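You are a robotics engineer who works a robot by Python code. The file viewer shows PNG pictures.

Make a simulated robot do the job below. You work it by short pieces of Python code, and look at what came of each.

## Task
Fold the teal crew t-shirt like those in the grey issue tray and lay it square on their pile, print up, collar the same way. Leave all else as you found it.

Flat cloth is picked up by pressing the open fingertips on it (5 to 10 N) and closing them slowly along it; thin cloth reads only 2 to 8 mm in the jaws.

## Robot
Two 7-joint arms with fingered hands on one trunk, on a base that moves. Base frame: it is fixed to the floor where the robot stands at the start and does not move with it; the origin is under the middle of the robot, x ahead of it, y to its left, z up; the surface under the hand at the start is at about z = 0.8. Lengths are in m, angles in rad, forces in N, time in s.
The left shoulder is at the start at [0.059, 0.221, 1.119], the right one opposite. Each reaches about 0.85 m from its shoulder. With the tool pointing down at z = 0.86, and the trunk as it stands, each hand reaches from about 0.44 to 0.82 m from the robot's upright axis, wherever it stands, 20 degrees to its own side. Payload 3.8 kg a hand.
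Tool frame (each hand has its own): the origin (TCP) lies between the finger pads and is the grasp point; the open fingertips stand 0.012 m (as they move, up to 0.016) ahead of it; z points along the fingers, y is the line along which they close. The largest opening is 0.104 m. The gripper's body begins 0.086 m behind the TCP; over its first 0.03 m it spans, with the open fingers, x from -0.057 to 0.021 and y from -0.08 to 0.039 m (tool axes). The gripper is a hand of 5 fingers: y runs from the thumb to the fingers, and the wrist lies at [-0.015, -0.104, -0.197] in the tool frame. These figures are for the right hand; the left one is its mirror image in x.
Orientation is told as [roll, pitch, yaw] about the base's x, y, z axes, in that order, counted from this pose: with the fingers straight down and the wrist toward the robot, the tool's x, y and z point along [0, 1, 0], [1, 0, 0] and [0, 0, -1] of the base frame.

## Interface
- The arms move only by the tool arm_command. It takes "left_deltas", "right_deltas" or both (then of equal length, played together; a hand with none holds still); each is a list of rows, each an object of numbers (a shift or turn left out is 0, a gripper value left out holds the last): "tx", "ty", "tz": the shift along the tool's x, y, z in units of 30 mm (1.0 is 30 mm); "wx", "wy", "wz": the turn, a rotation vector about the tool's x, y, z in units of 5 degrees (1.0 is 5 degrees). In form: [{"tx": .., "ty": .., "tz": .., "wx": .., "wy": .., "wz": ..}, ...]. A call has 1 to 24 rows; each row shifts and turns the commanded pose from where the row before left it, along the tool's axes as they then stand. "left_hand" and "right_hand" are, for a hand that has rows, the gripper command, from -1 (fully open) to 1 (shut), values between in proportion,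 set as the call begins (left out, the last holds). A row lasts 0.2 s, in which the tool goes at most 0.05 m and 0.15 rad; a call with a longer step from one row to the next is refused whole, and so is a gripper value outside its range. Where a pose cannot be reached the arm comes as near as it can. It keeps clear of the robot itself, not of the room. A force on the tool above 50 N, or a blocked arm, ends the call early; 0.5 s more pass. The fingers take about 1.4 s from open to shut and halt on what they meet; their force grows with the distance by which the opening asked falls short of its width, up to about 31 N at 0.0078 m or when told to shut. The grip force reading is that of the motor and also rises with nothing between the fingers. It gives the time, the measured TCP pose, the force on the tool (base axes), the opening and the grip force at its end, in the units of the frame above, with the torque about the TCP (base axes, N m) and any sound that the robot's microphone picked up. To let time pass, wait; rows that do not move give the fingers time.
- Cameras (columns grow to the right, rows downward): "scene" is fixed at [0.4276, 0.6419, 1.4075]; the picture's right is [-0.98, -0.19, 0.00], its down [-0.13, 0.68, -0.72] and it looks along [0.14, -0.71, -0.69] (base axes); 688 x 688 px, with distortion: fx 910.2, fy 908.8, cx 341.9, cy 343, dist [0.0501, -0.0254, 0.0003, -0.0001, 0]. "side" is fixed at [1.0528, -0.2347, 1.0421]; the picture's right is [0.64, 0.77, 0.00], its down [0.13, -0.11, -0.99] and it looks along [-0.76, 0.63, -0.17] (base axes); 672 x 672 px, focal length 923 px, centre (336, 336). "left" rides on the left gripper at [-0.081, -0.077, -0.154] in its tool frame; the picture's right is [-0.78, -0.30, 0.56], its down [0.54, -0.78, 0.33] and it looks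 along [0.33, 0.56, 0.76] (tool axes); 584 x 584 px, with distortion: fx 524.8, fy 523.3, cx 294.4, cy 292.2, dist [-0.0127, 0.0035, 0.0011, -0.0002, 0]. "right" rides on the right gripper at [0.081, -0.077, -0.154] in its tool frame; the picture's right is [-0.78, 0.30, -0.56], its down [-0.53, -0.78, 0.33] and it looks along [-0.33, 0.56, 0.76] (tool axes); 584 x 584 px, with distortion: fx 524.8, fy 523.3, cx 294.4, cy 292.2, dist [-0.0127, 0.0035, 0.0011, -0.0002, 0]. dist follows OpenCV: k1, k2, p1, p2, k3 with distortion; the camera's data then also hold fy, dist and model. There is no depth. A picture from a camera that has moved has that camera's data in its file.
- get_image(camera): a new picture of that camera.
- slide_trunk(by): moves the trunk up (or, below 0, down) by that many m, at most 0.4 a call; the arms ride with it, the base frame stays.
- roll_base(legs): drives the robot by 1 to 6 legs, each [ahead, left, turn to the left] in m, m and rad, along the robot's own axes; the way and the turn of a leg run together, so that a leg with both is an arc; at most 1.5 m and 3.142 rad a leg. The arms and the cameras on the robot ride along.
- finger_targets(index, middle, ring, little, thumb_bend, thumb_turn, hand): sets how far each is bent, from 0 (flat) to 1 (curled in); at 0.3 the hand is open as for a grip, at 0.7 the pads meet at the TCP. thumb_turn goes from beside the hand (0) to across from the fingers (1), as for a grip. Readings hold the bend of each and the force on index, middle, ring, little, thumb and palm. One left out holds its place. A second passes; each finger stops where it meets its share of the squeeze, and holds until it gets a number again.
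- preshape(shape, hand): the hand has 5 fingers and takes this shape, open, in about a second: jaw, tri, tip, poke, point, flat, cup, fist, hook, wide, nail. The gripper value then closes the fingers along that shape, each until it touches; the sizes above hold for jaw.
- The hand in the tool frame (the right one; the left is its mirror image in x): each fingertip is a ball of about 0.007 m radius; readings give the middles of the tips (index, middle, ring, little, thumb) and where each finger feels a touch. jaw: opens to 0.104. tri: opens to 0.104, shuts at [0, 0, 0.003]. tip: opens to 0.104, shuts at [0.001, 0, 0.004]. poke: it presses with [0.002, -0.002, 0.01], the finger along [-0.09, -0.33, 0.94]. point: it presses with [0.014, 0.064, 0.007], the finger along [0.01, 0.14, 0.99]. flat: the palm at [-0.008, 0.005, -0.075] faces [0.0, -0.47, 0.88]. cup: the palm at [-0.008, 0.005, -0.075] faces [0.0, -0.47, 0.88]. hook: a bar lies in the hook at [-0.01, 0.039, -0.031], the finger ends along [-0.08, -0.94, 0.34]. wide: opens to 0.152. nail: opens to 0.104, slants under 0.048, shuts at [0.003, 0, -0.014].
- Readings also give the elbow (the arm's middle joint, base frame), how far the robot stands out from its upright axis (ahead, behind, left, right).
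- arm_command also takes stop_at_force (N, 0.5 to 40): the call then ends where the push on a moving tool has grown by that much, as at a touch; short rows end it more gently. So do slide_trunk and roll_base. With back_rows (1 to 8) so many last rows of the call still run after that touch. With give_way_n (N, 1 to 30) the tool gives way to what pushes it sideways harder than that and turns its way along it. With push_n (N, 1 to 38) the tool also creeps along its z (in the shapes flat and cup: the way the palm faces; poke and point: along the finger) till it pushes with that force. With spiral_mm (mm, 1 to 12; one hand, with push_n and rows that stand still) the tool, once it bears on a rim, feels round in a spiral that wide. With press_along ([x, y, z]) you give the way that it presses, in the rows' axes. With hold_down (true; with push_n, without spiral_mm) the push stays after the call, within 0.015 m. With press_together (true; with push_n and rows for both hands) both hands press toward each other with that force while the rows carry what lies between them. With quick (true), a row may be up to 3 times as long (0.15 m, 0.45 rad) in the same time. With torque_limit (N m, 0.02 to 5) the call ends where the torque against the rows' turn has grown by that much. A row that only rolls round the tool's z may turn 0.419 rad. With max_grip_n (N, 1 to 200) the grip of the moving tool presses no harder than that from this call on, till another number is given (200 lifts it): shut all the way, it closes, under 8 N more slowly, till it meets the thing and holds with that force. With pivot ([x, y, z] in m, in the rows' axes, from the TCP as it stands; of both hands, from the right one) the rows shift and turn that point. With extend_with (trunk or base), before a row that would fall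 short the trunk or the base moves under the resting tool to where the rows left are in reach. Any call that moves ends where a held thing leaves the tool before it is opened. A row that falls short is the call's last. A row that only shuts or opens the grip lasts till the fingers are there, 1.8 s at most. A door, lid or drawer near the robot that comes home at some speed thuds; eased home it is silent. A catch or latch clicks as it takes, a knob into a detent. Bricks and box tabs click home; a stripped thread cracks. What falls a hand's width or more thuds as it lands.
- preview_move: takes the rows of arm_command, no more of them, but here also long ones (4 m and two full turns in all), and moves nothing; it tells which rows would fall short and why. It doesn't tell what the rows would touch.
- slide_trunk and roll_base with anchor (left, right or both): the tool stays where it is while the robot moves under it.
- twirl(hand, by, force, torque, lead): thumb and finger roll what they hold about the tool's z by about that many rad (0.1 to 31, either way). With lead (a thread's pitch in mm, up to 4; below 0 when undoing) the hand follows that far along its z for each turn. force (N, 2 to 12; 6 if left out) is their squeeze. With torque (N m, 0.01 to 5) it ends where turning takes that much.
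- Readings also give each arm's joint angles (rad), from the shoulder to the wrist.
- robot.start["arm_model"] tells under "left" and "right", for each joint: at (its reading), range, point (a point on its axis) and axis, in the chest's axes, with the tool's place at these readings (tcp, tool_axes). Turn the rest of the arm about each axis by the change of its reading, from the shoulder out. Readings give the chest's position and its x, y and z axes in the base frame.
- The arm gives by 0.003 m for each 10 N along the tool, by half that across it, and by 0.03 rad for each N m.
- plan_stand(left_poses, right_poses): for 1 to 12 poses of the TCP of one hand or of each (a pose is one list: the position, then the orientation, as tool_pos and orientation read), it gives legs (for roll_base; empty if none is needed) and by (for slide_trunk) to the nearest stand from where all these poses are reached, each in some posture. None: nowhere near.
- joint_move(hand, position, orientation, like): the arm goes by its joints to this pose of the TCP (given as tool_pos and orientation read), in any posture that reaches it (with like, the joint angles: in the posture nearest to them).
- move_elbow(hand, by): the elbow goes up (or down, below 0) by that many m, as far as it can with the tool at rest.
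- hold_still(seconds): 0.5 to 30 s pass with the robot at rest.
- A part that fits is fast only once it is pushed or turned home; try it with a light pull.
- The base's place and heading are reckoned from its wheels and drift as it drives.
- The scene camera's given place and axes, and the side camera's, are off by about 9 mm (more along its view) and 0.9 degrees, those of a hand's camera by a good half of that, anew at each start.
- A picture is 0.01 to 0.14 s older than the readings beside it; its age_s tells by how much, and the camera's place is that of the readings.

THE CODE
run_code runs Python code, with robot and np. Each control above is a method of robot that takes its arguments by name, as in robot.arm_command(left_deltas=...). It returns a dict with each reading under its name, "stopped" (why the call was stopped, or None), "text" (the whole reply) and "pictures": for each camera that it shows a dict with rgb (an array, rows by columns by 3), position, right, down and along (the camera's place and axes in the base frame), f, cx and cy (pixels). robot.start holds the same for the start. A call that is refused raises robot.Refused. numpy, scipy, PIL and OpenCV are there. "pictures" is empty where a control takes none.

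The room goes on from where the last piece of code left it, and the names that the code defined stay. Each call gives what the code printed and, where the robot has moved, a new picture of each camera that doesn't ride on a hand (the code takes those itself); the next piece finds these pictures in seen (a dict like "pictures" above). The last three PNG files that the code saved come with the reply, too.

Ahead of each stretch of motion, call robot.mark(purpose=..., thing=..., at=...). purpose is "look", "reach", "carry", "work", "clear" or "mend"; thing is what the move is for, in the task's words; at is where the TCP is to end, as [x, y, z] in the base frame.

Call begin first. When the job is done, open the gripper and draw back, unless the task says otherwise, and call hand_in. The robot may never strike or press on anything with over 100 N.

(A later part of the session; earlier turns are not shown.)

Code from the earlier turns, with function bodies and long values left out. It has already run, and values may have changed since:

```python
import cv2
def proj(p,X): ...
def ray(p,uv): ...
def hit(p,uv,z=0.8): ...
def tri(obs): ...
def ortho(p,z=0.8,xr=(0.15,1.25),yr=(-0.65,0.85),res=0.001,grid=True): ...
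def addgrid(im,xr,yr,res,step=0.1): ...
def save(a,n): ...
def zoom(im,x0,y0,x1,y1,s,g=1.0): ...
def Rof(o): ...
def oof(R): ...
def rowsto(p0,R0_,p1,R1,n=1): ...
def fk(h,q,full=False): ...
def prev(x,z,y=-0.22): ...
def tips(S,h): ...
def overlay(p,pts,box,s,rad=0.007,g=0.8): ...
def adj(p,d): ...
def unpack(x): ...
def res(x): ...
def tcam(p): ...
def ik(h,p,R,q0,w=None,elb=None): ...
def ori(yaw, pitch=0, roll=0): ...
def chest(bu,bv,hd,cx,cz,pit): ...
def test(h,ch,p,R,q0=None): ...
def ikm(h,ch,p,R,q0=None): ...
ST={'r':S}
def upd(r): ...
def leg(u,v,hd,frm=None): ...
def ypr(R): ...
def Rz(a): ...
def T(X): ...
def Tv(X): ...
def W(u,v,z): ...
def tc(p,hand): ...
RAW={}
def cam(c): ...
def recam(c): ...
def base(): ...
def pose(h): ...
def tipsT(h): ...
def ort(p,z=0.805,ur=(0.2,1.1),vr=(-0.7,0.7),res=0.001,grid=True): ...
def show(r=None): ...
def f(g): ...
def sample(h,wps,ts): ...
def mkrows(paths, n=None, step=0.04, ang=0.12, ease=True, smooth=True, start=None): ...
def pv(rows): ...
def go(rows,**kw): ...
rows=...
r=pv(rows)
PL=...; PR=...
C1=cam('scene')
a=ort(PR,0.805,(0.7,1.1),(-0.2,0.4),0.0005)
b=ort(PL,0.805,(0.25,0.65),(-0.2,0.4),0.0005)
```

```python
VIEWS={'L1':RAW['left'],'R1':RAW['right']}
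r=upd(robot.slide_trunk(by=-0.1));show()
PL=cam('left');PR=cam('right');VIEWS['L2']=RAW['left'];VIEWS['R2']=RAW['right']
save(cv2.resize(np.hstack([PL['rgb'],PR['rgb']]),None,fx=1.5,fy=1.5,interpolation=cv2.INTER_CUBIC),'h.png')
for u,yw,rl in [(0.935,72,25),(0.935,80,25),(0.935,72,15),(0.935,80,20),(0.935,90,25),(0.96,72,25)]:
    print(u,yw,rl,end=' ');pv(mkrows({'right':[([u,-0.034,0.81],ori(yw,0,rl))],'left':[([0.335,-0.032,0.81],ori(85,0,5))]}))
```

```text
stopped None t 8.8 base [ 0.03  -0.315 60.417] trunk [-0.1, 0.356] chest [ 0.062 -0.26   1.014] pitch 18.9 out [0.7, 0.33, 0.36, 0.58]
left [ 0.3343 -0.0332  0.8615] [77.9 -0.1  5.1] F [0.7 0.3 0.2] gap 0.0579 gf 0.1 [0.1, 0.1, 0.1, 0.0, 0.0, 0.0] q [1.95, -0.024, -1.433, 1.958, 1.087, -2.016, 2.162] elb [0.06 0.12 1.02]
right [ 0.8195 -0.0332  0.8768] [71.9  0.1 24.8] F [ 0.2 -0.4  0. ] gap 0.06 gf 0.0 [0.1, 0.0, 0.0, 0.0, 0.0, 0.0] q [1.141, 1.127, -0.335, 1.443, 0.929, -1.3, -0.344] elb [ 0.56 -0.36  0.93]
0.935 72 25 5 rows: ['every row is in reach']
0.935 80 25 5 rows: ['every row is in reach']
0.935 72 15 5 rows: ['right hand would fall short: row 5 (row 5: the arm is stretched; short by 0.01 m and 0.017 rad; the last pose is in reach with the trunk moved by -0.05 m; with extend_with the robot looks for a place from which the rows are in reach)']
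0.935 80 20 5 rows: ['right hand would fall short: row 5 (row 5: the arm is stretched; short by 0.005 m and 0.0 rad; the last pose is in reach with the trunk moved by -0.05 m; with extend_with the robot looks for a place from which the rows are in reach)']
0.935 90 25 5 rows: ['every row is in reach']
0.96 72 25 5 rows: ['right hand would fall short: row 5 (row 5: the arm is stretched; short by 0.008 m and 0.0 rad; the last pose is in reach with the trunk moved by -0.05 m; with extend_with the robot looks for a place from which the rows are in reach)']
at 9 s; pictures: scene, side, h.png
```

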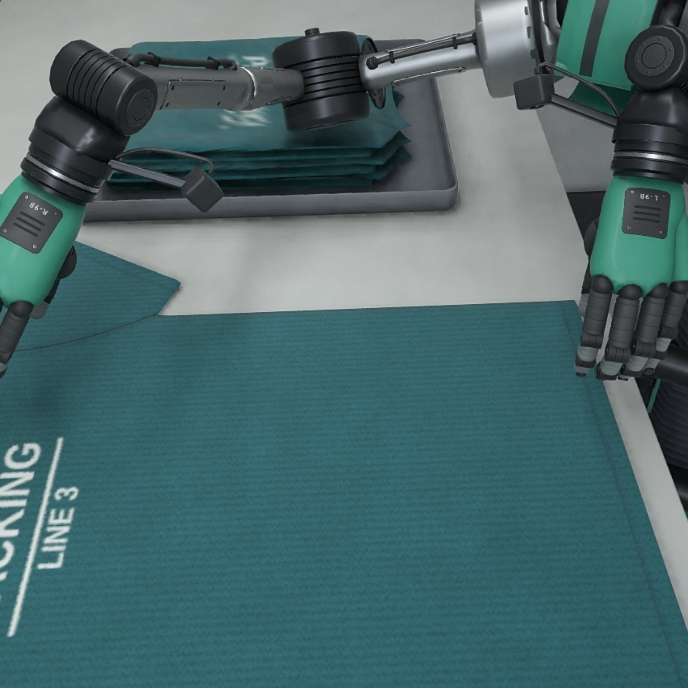

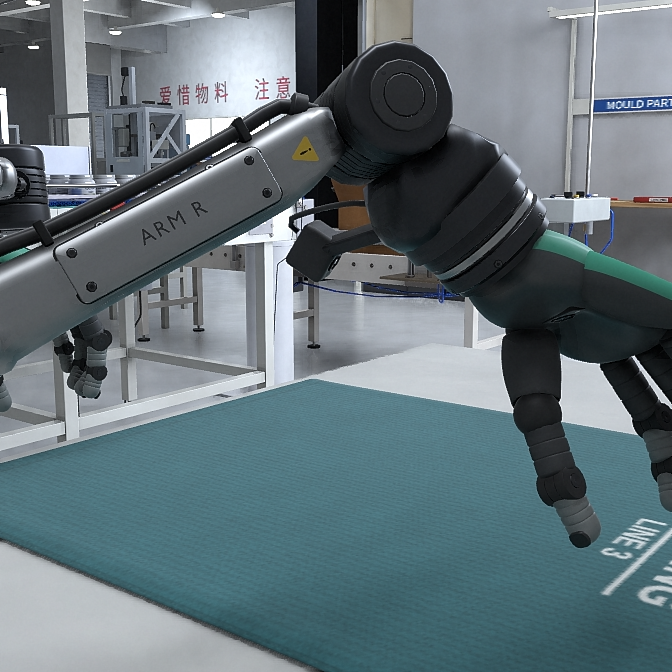

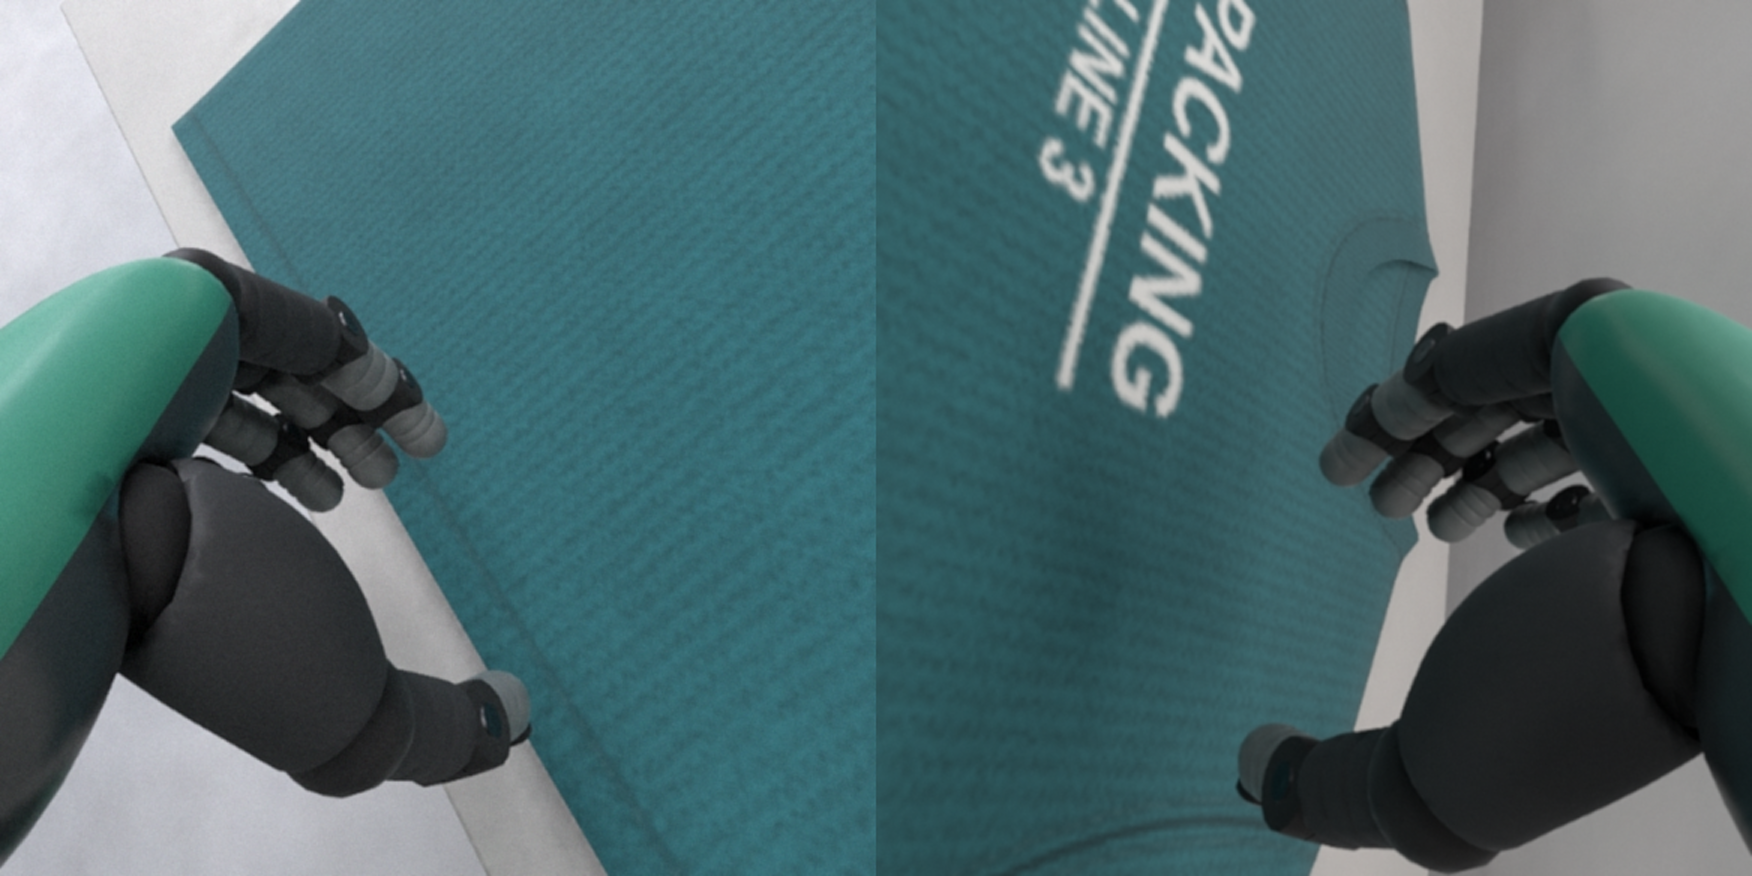

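```python
C1=cam('scene');C2=cam('side')
a=overlay(C1,tipsT('left'),(560,300,688,400),7);b=overlay(C2,tipsT('right'),(544,470,672,570),7)
c=overlay(C2,tipsT('left'),(0,340,128,420),7)
save(np.vstack([a,b,c]),'z1.png')
print(proj(C1,tipsT('left')),proj(C2,tipsT('right')),proj(C2,tipsT('left')))
a=ort(PR,0.8045,(0.7,1.1),(-0.2,0.4),0.0005);save(a,'o1.png')
b=ort(PL,0.8045,(0.25,0.65),(-0.2,0.4),0.0005);save(b,'o2.png')
```

```text
[[576.21309944 364.93535993]
 [596.71827555 368.98976683]
 [617.49146333 370.55793156]
 [641.63882516 364.84237632]
 [582.04073353 307.841056  ]] [[674.92180417 502.65809622]
 [701.87957877 498.60712036]
 [727.44440646 485.39906396]
 [751.24849573 455.61230277]
 [584.80432036 529.84422751]] [[ 85.46336666 395.03355072]
 [ 78.26072764 391.86650734]
 [ 70.8163421  386.18930448]
 [ 63.38487701 370.17983012]
 [ -5.23138527 406.92812736]]
at 9 s; pictures: z1.png, o1.png, o2.png
```

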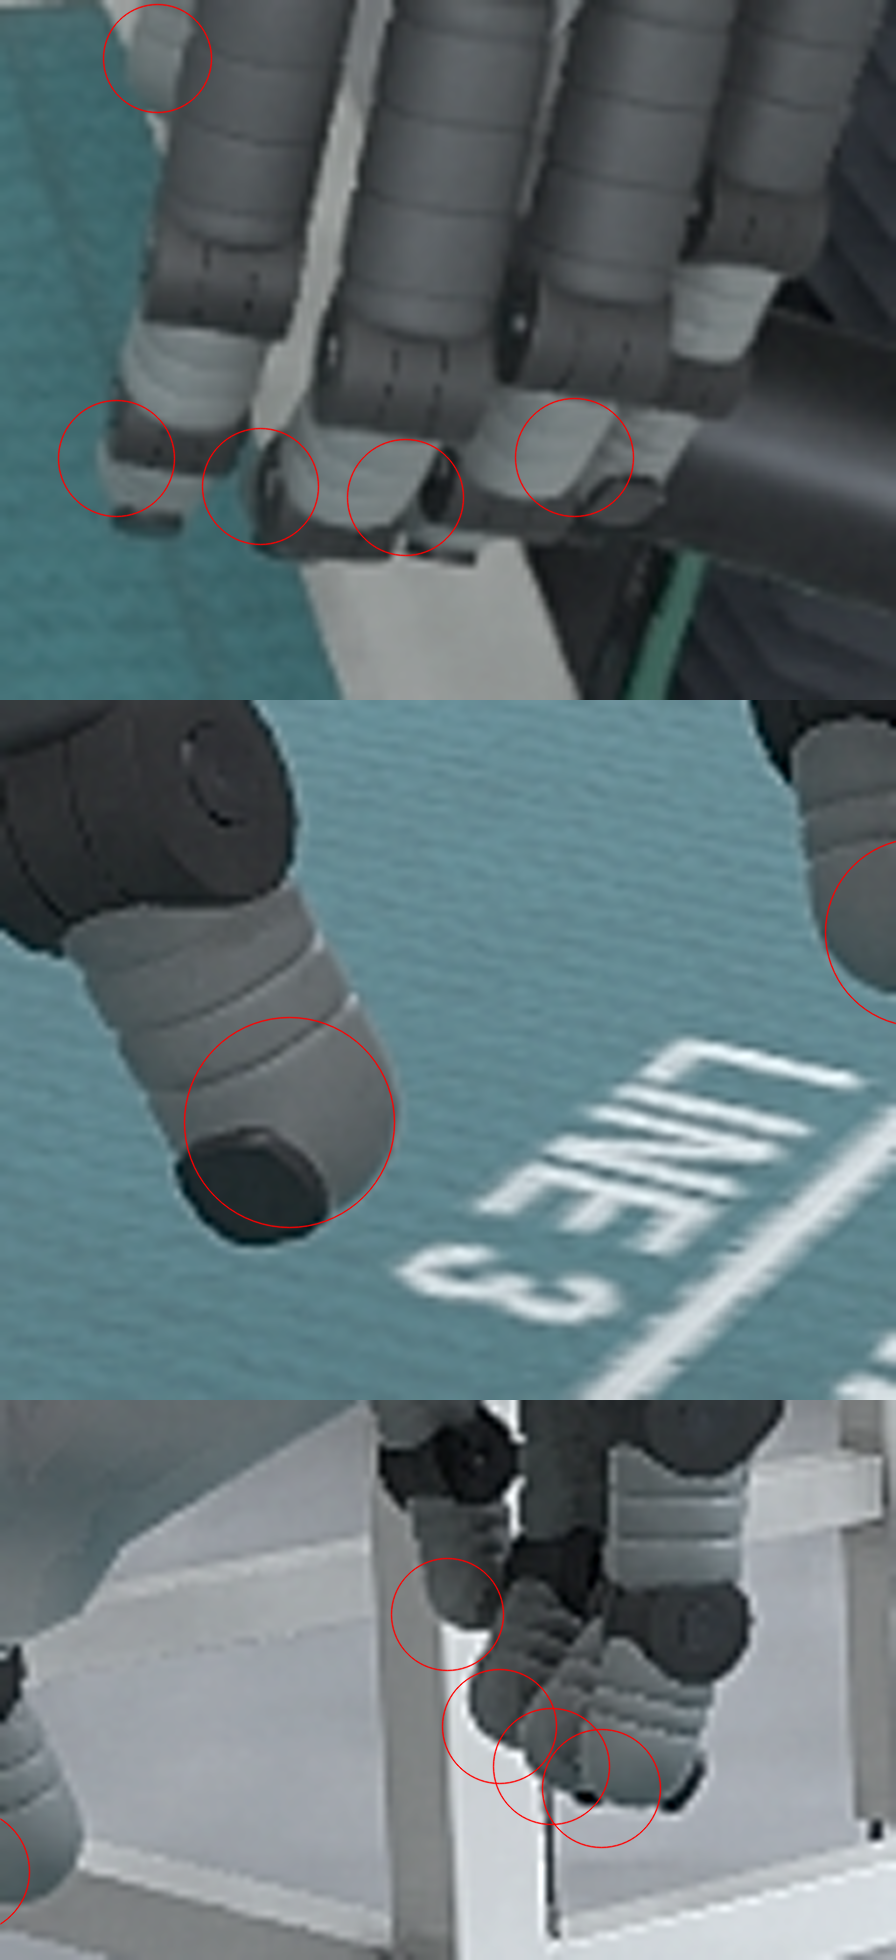

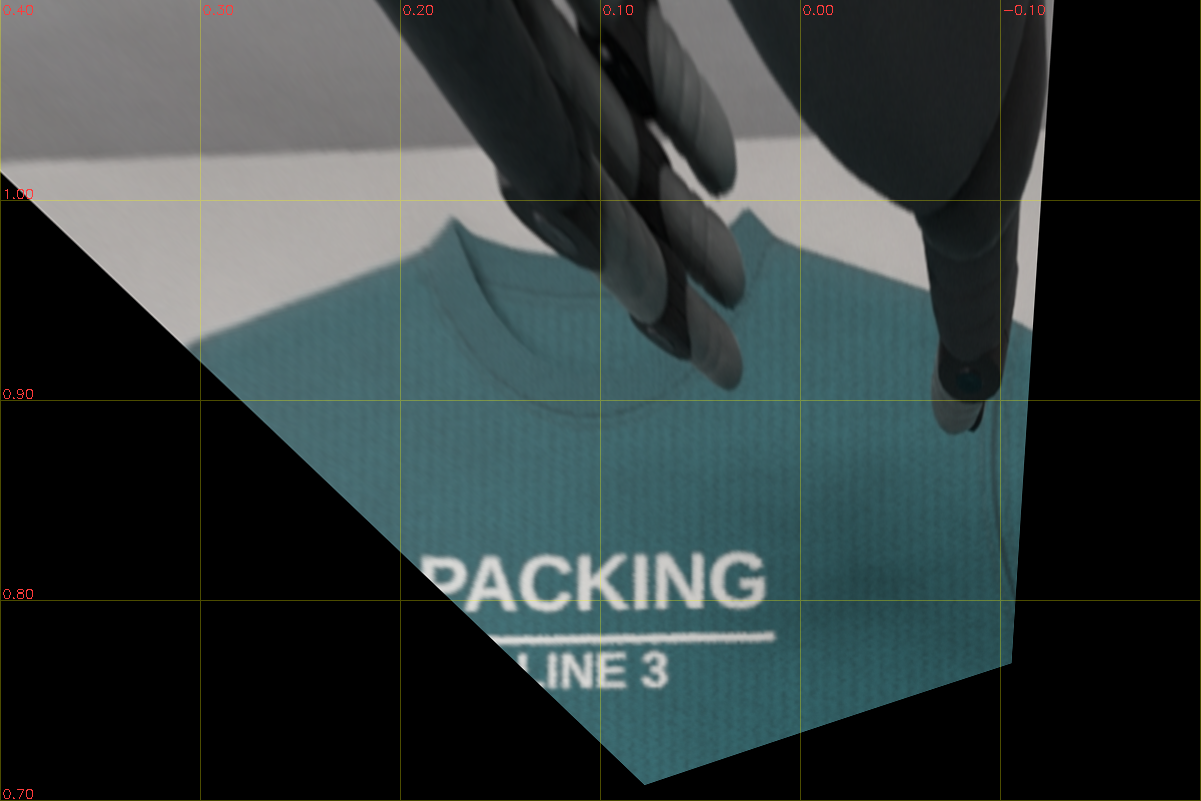

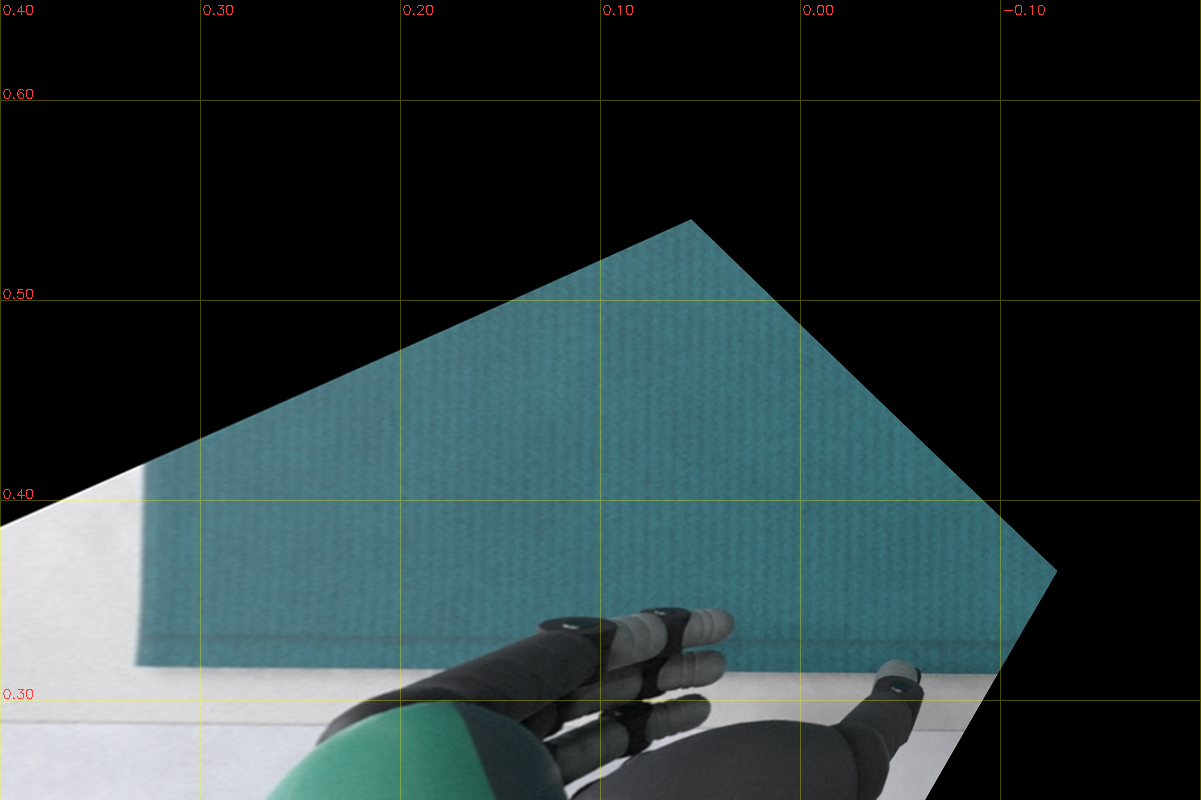

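```python
def level(h,yaw,roll):
    tp=np.array(ST['r'][h+'_fingertips'])
    best=None
    for pit in np.arange(-8,8.01,0.25):
        z=(tp@ori(yaw,pit,roll).T)[:,2];e=abs(z[4]-z[:4].min())
        if best is None or e<best[0]: best=(e,pit,z)
    return best[1],np.round(best[2],4)
print(ST['r']['right_fingertips'],ST['r']['left_fingertips'])
print(level('right',80,25),level('left',85,0),level('left',85,5))
r=upd(robot.move_elbow(hand='right',by=0.08));show()
pr=level('right',80,25)[0];pl=level('left',85,2)[0]
rows=mkrows({'right':[([0.90,-0.036,0.86],ori(78,pr,25)),([0.929,-0.037,0.828],ori(80,pr,25))],'left':[([0.34,-0.037,0.845],ori(83,pl,3)),([0.342,-0.038,0.828],ori(85,pl,2))]},step=0.03)
r=pv(rows)
if 'every row' in r['text'] and T(ST['r']['right_elbow'])[2]>0.97:
    go(rows)
    PL=cam('left');PR=cam('right')
    save(cv2.resize(np.hstack([PL['rgb'],PR['rgb']]),None,fx=1.5,fy=1.5,interpolation=cv2.INTER_CUBIC),'h.png')
```

```text
[[0.0061, 0.0375, 0.0039], [-0.0109, 0.037, 0.0041], [-0.0267, 0.038, 0.0], [-0.0429, 0.04, -0.0116], [-0.0004, -0.0379, 0.0024]] [[-0.0059, 0.0357, 0.0044], [0.0109, 0.0372, 0.0035], [0.0271, 0.0382, 0.0002], [0.043, 0.0397, -0.0123], [-0.0002, -0.0374, 0.0032]]
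(np.float64(3.0), array([-0.0041,  0.0028,  0.0133,  0.0307, -0.004 ])) (np.float64(1.0), array([-0.0038, -0.0029,  0.0005,  0.013 , -0.0039])) (np.float64(1.0), array([-0.0032, -0.0038, -0.0019,  0.0092, -0.0038]))
stopped None t 10.7 base [ 0.03  -0.315 60.417] trunk [-0.1, 0.356] chest [ 0.063 -0.26   1.015] pitch 18.9 out [0.7, 0.33, 0.36, 0.58]
left [ 0.3346 -0.0324  0.8599] [78.1 -0.2  5. ] F [0.4 0.5 0. ] gap 0.0579 gf 0.0 [0.0, 0.0, 0.0, 0.0, 0.0, 0.0] q [1.944, -0.023, -1.438, 1.957, 1.084, -2.011, 2.162] elb [0.06 0.12 1.02]
right [ 0.8198 -0.0326  0.8747] [71.9 -0.1 25. ] F [0.3 0.  0.2] gap 0.06 gf 0.1 [0.0, 0.0, 0.0, 0.0, 0.1, 0.1] q [1.817, 1.342, -1.302, 1.442, 1.213, -1.058, -0.201] elb [ 0.56 -0.39  1.  ]
6 rows: ['every row is in reach']
stopped None t 12.4 base [ 0.03  -0.315 60.417] trunk [-0.1, 0.356] chest [ 0.063 -0.26   1.015] pitch 18.8 out [0.75, 0.33, 0.36, 0.68]
left [ 0.3423 -0.038   0.8283] [85.   0.9  2. ] F [0.  0.6 0.3] gap 0.0579 gf 0.1 [0.1, 0.0, 0.1, 0.0, 0.0, 0.0] q [2.084, -0.124, -1.609, 1.843, 1.241, -1.916, 2.334] elb [0.08 0.09 1.05]
right [ 0.929  -0.0369  0.828 ] [79.8  3.2 25. ] F [-0.2 -0.1  0.3] gap 0.06 gf 0.1 [0.1, 0.0, 0.0, 0.0, 0.1, 0.0] q [1.744, 1.089, -1.23, 0.728, 1.593, -0.867, -0.93] elb [ 0.57 -0.32  0.99]
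  extra {"left joints allow a turn about the tool's z of": [4.887, -1.047], "right joints allow a turn about the tool's z of": [2.094, -0.175]}
at 12 s; pictures: scene, side, h.png
```

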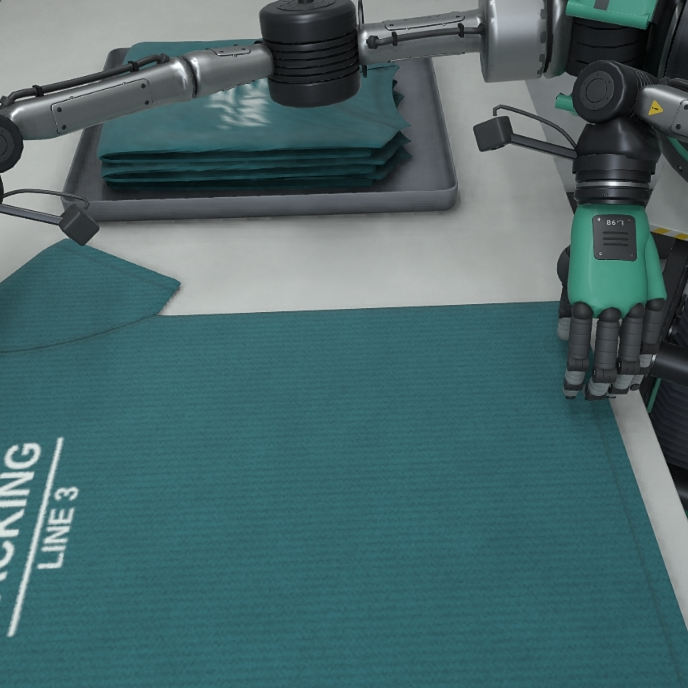

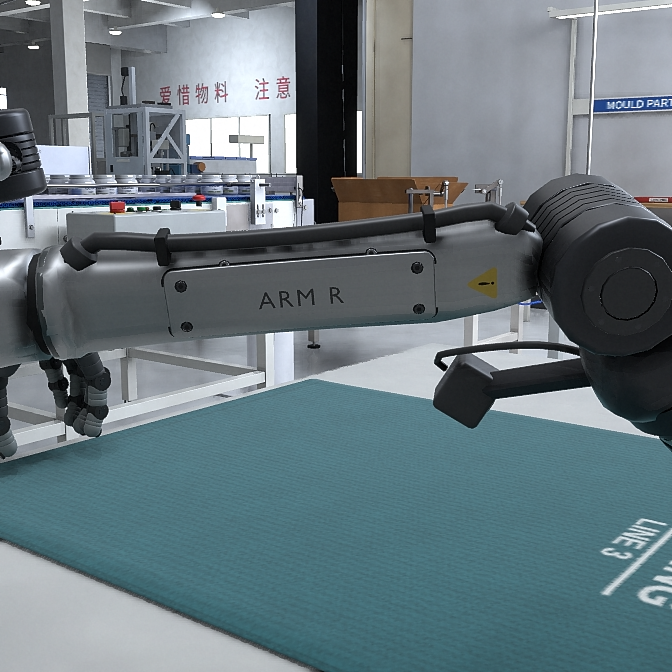

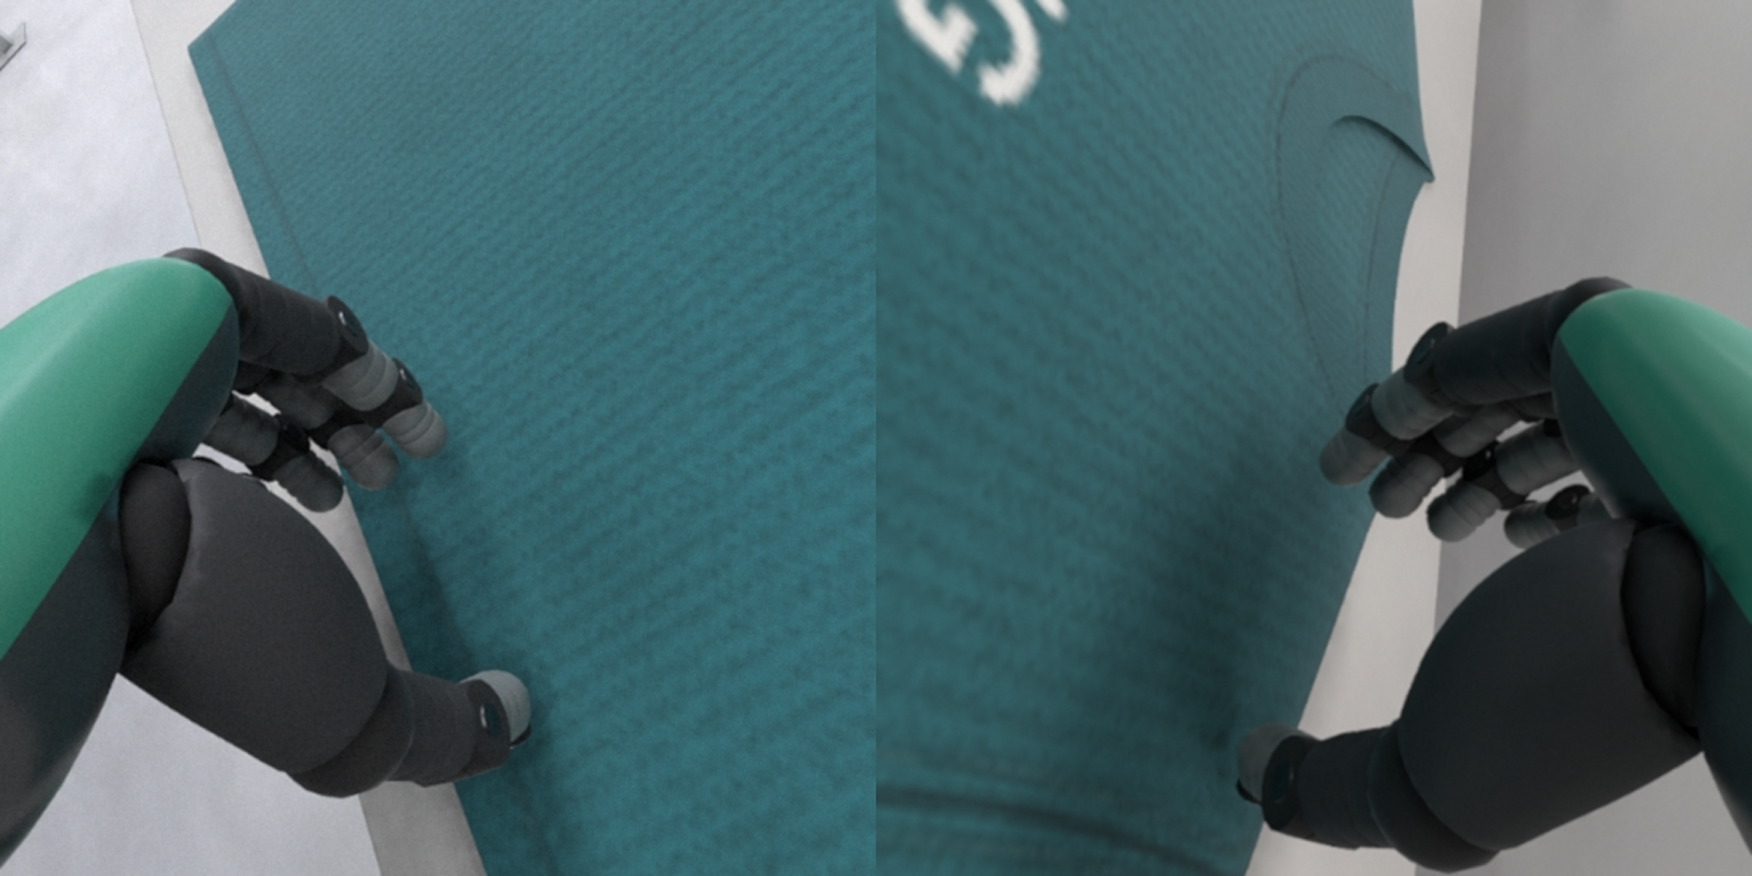

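```python
def still(n,hands=('left','right')): return {h+'_deltas':[{'tx':0.0}]*n for h in hands}
def hc(name='h.png',s=1.5,g=0.8):
    global PL,PR
    PL=cam('left');PR=cam('right')
    save(zoom(np.hstack([PL['rgb'],PR['rgb']]),0,0,1168,584,s,g),name)
robot.mark(purpose='reach',thing='teal t-shirt (right shoulder and hem)',at=W(0.935,-0.036,0.812).tolist())
r=go(still(6),push_n=7)
print(np.round(tipsT('left'),4),np.round(tipsT('right'),4))
hc()
```

```text
stopped None t 14.1 base [ 0.03  -0.315 60.417] trunk [-0.1, 0.356] chest [ 0.062 -0.26   1.015] pitch 18.8 out [0.75, 0.33, 0.36, 0.68]
left [ 0.3426 -0.038   0.8133] [84.9  0.8  2.1] F [0.4 0.3 0.5] gap 0.0579 gf 0.0 [0.0, 0.0, 0.1, 0.0, 0.0, 0.0] q [2.061, -0.129, -1.639, 1.841, 1.216, -1.899, 2.344] elb [0.09 0.09 1.05]
right [ 0.9359 -0.0366  0.812 ] [79.7  3.1 25. ] F [-0.7  0.1  2.7] gap 0.06 gf 0.1 [0.0, 0.1, 0.0, 0.1, 0.0, 0.0] q [1.719, 1.042, -1.21, 0.635, 1.621, -0.848, -1.0] elb [ 0.56 -0.31  0.98]
  extra {'left_mean force': [0.32, 0.52, 0.29], 'right_mean force': [0.03, 0.09, 0.26], "left joints allow a turn about the tool's z of": [4.887, -0.873], "right joints allow a turn about the tool's z of": [2.094, -0.175]}
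[[ 0.3518 -0.0029  0.8096]
 [ 0.3352  0.0001  0.8099]
 [ 0.319   0.0025  0.8126]
 [ 0.3029  0.0053  0.8246]
 [ 0.3396 -0.0752  0.8096]] [[ 0.9388  0.0013  0.8079]
 [ 0.9539 -0.0024  0.8149]
 [ 0.9664 -0.0042  0.8253]
 [ 0.9762 -0.0049  0.8427]
 [ 0.9313 -0.0741  0.8078]]
at 14 s; pictures: scene, side, h.png
```

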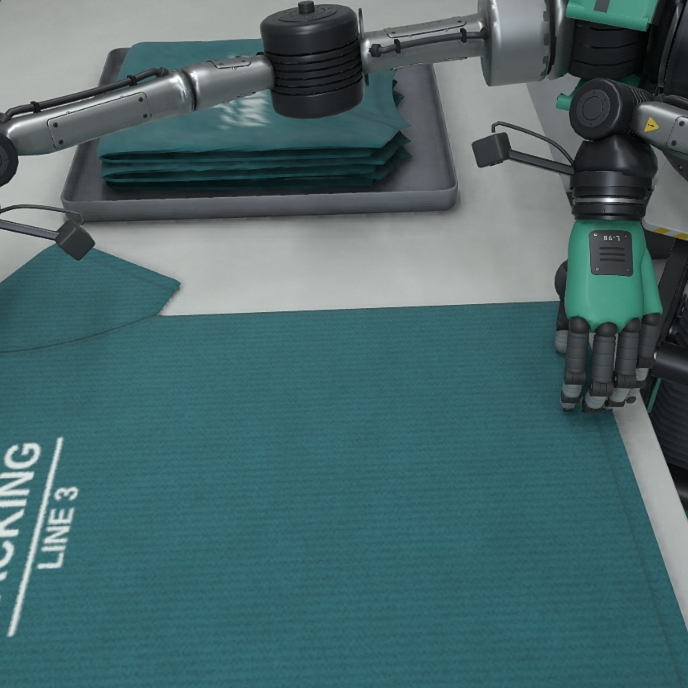

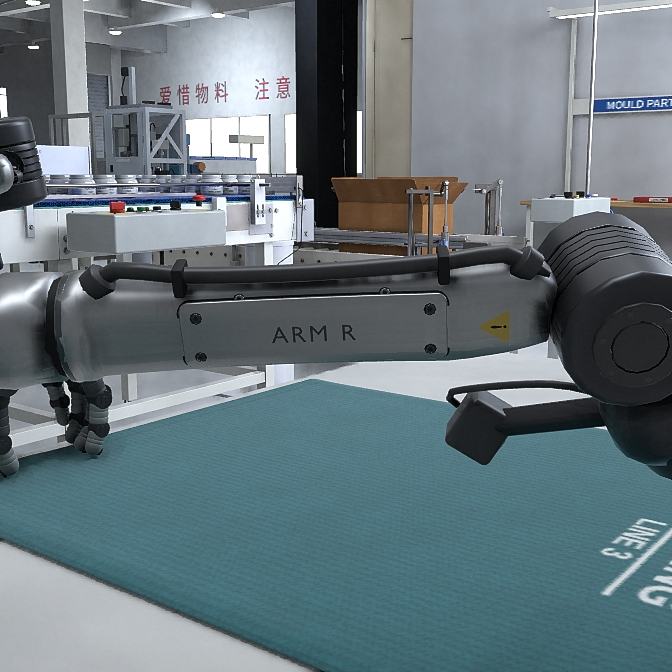

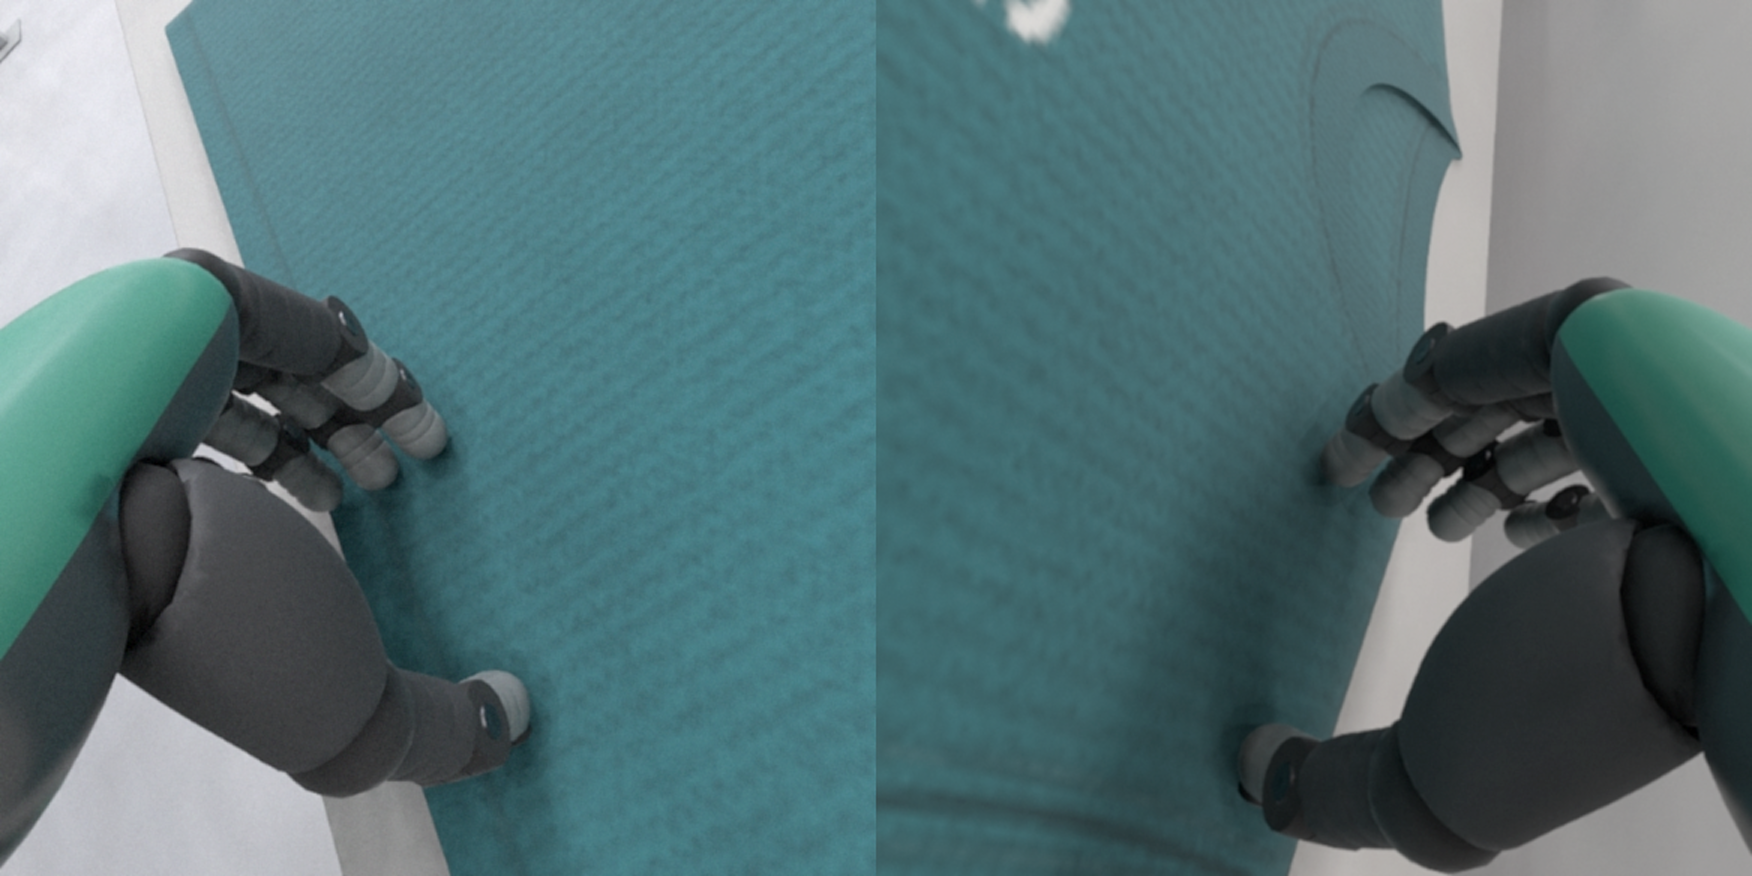

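```python
r=go(still(6),push_n=7)
print(np.round(tipsT('left'),4),np.round(tipsT('right'),4))
```

```text
stopped None t 15.5 base [ 0.03  -0.315 60.417] trunk [-0.1, 0.356] chest [ 0.061 -0.26   1.015] pitch 18.8 out [0.75, 0.33, 0.36, 0.68]
left [ 0.343  -0.0374  0.8114] [84.9  0.5  2.3] F [0.7 1.4 7.8] gap 0.0609 gf 0.0 [0.0, 0.0, 0.1, 0.0, 0.0, 0.0] q [2.054, -0.126, -1.641, 1.84, 1.211, -1.892, 2.344] elb [0.09 0.1  1.04]
right [ 0.9362 -0.0369  0.8117] [79.8  2.9 25.2] F [-1.3  0.4  7.5] gap 0.0612 gf 0.0 [0.0, 0.0, 0.1, 0.0, 0.3, 0.0] q [1.721, 1.031, -1.208, 0.616, 1.621, -0.848, -1.011] elb [ 0.56 -0.3   0.98]
  extra {'left_mean force': [0.8, 0.89, 5.28], 'right_mean force': [-1.06, 0.03, 5.19], 'right_touch': [None, None, None, None, [0.0033, -0.0415, 0.0121]], "left joints allow a turn about the tool's z of": [4.887, -0.873], "right joints allow a turn about the tool's z of": [2.094, 0.0]}
[[ 0.3522 -0.0023  0.8076]
 [ 0.3356  0.0007  0.8078]
 [ 0.3194  0.0031  0.8105]
 [ 0.3032  0.0059  0.8223]
 [ 0.34   -0.0746  0.8079]] [[ 0.9391  0.0009  0.8075]
 [ 0.9541 -0.0027  0.8145]
 [ 0.9666 -0.0044  0.825 ]
 [ 0.9763 -0.0051  0.8425]
 [ 0.9316 -0.0745  0.8076]]
at 15 s; pictures: scene, side
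```

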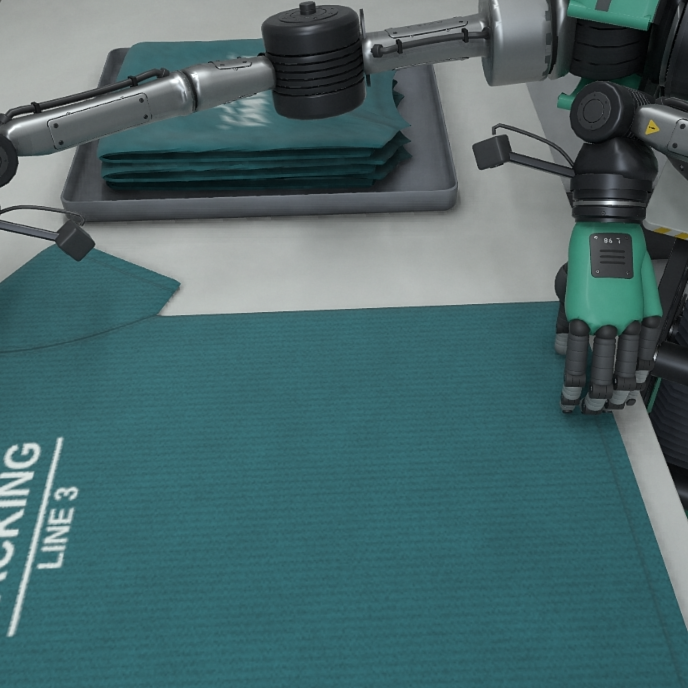

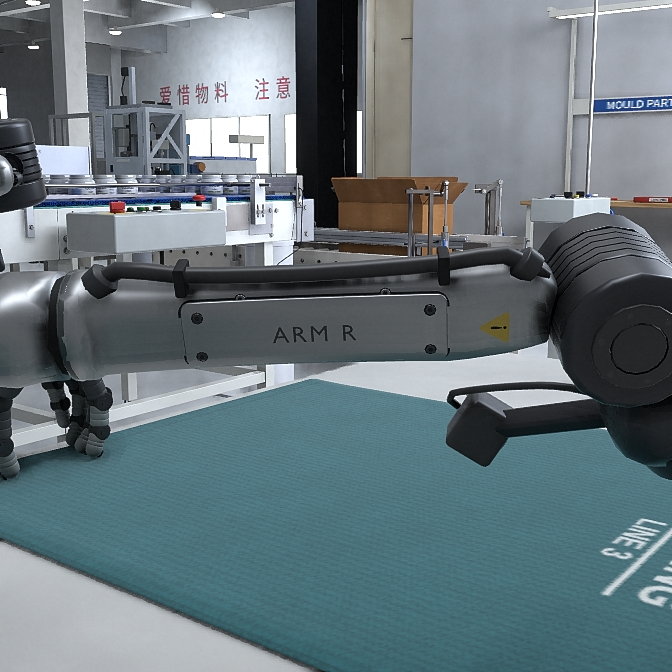

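```python
def brief():
    r=ST['r']
    print(' | '.join('%s z%.4f F%s gap %.4f gf %.1f'%(h[0],pose(h)[0][2],np.round(Tv(r[h+'_force']),1),r[h+'_finger_gap'],r[h+'_finger_force']) for h in ['left','right']),r['stopped'])
for g in [0.15,0.45]:
    upd(robot.arm_command(**still(2),left_hand=g,right_hand=g,push_n=7));brief()
hc('h0.png')
```

```text
l z0.8115 F[ 0.8 -0.3  5.5] gap 0.0489 gf 9.2 | r z0.8109 F[-0.6 -0.6  5.5] gap 0.0477 gf 19.0 None
l z0.8102 F[0.7 2.2 9.7] gap 0.0126 gf 1.7 | r z0.8107 F[-1.   0.7  9. ] gap 0.0168 gf 1.6 None
at 18 s; pictures: scene, side, h0.png
```

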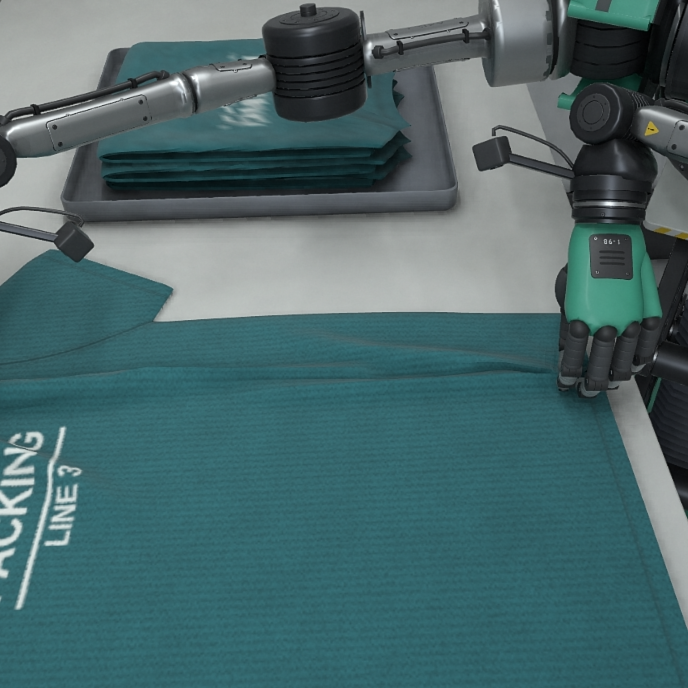

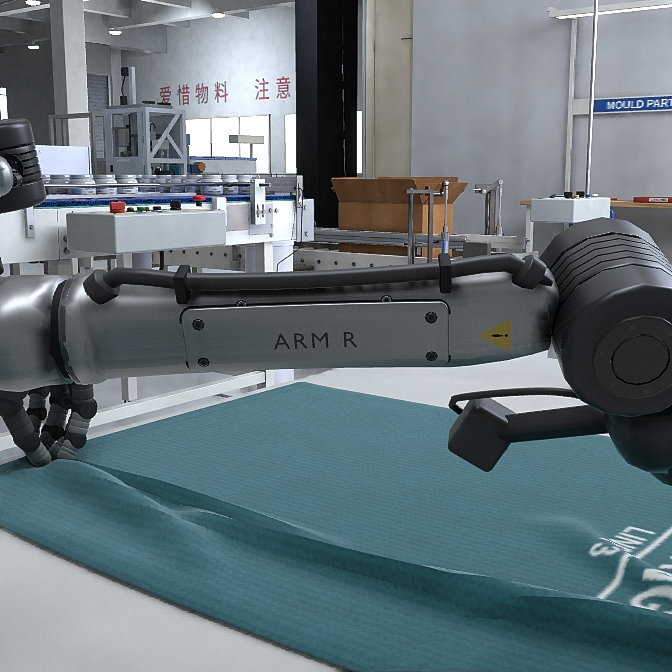

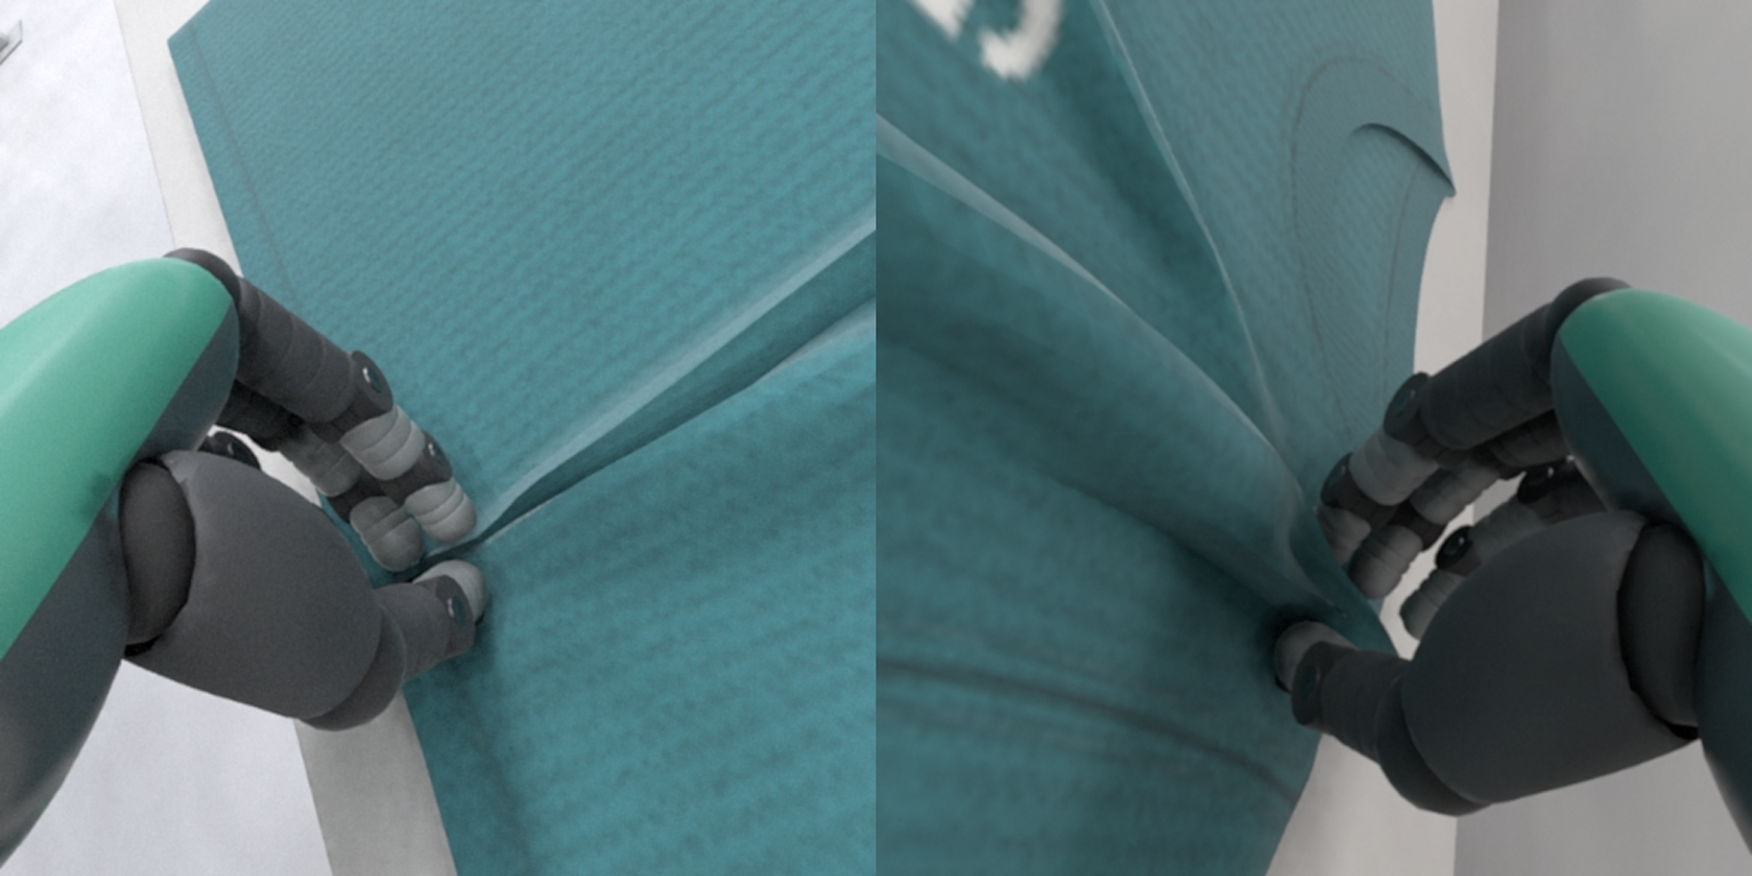

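```python
upd(robot.arm_command(**still(4),left_hand=1,right_hand=1,push_n=6));brief();show()
hc('h0.png')
```

```text
l z0.8105 F[-0.5  0.   9.1] gap 0.0000 gf 31.3 | r z0.8130 F[1.2 0.4 7.6] gap 0.0018 gf 31.4 None
stopped None t 19.6 base [ 0.03  -0.315 60.417] trunk [-0.1, 0.356] chest [ 0.061 -0.261  1.015] pitch 18.8 out [0.73, 0.33, 0.36, 0.7]
left [ 0.3426 -0.0374  0.8105] [84.9  1.1  2.4] F [-0.5  0.   9.1] gap 0.0 gf 31.3 [0.1, 0.0, 0.0, 0.0, 0.0, 0.1] q [2.054, -0.129, -1.646, 1.843, 1.204, -1.895, 2.349] elb [0.09 0.1  1.04]
right [ 0.9372 -0.0374  0.813 ] [79.8  3.6 25.1] F [1.2 0.4 7.6] gap 0.0018 gf 31.4 [0.0, 0.1, 0.1, 0.0, 0.1, 0.0] q [1.716, 1.035, -1.197, 0.618, 1.628, -0.845, -1.016] elb [ 0.56 -0.3   0.98]
  extra {'left_mean force': [0.36, 0.93, 6.39], 'right_mean force': [0.09, 0.41, 8.74], "left joints allow a turn about the tool's z of": [4.887, -0.873], "right joints allow a turn about the tool's z of": [2.094, 0.0]}
at 21 s; pictures: scene, side, h0.png
```

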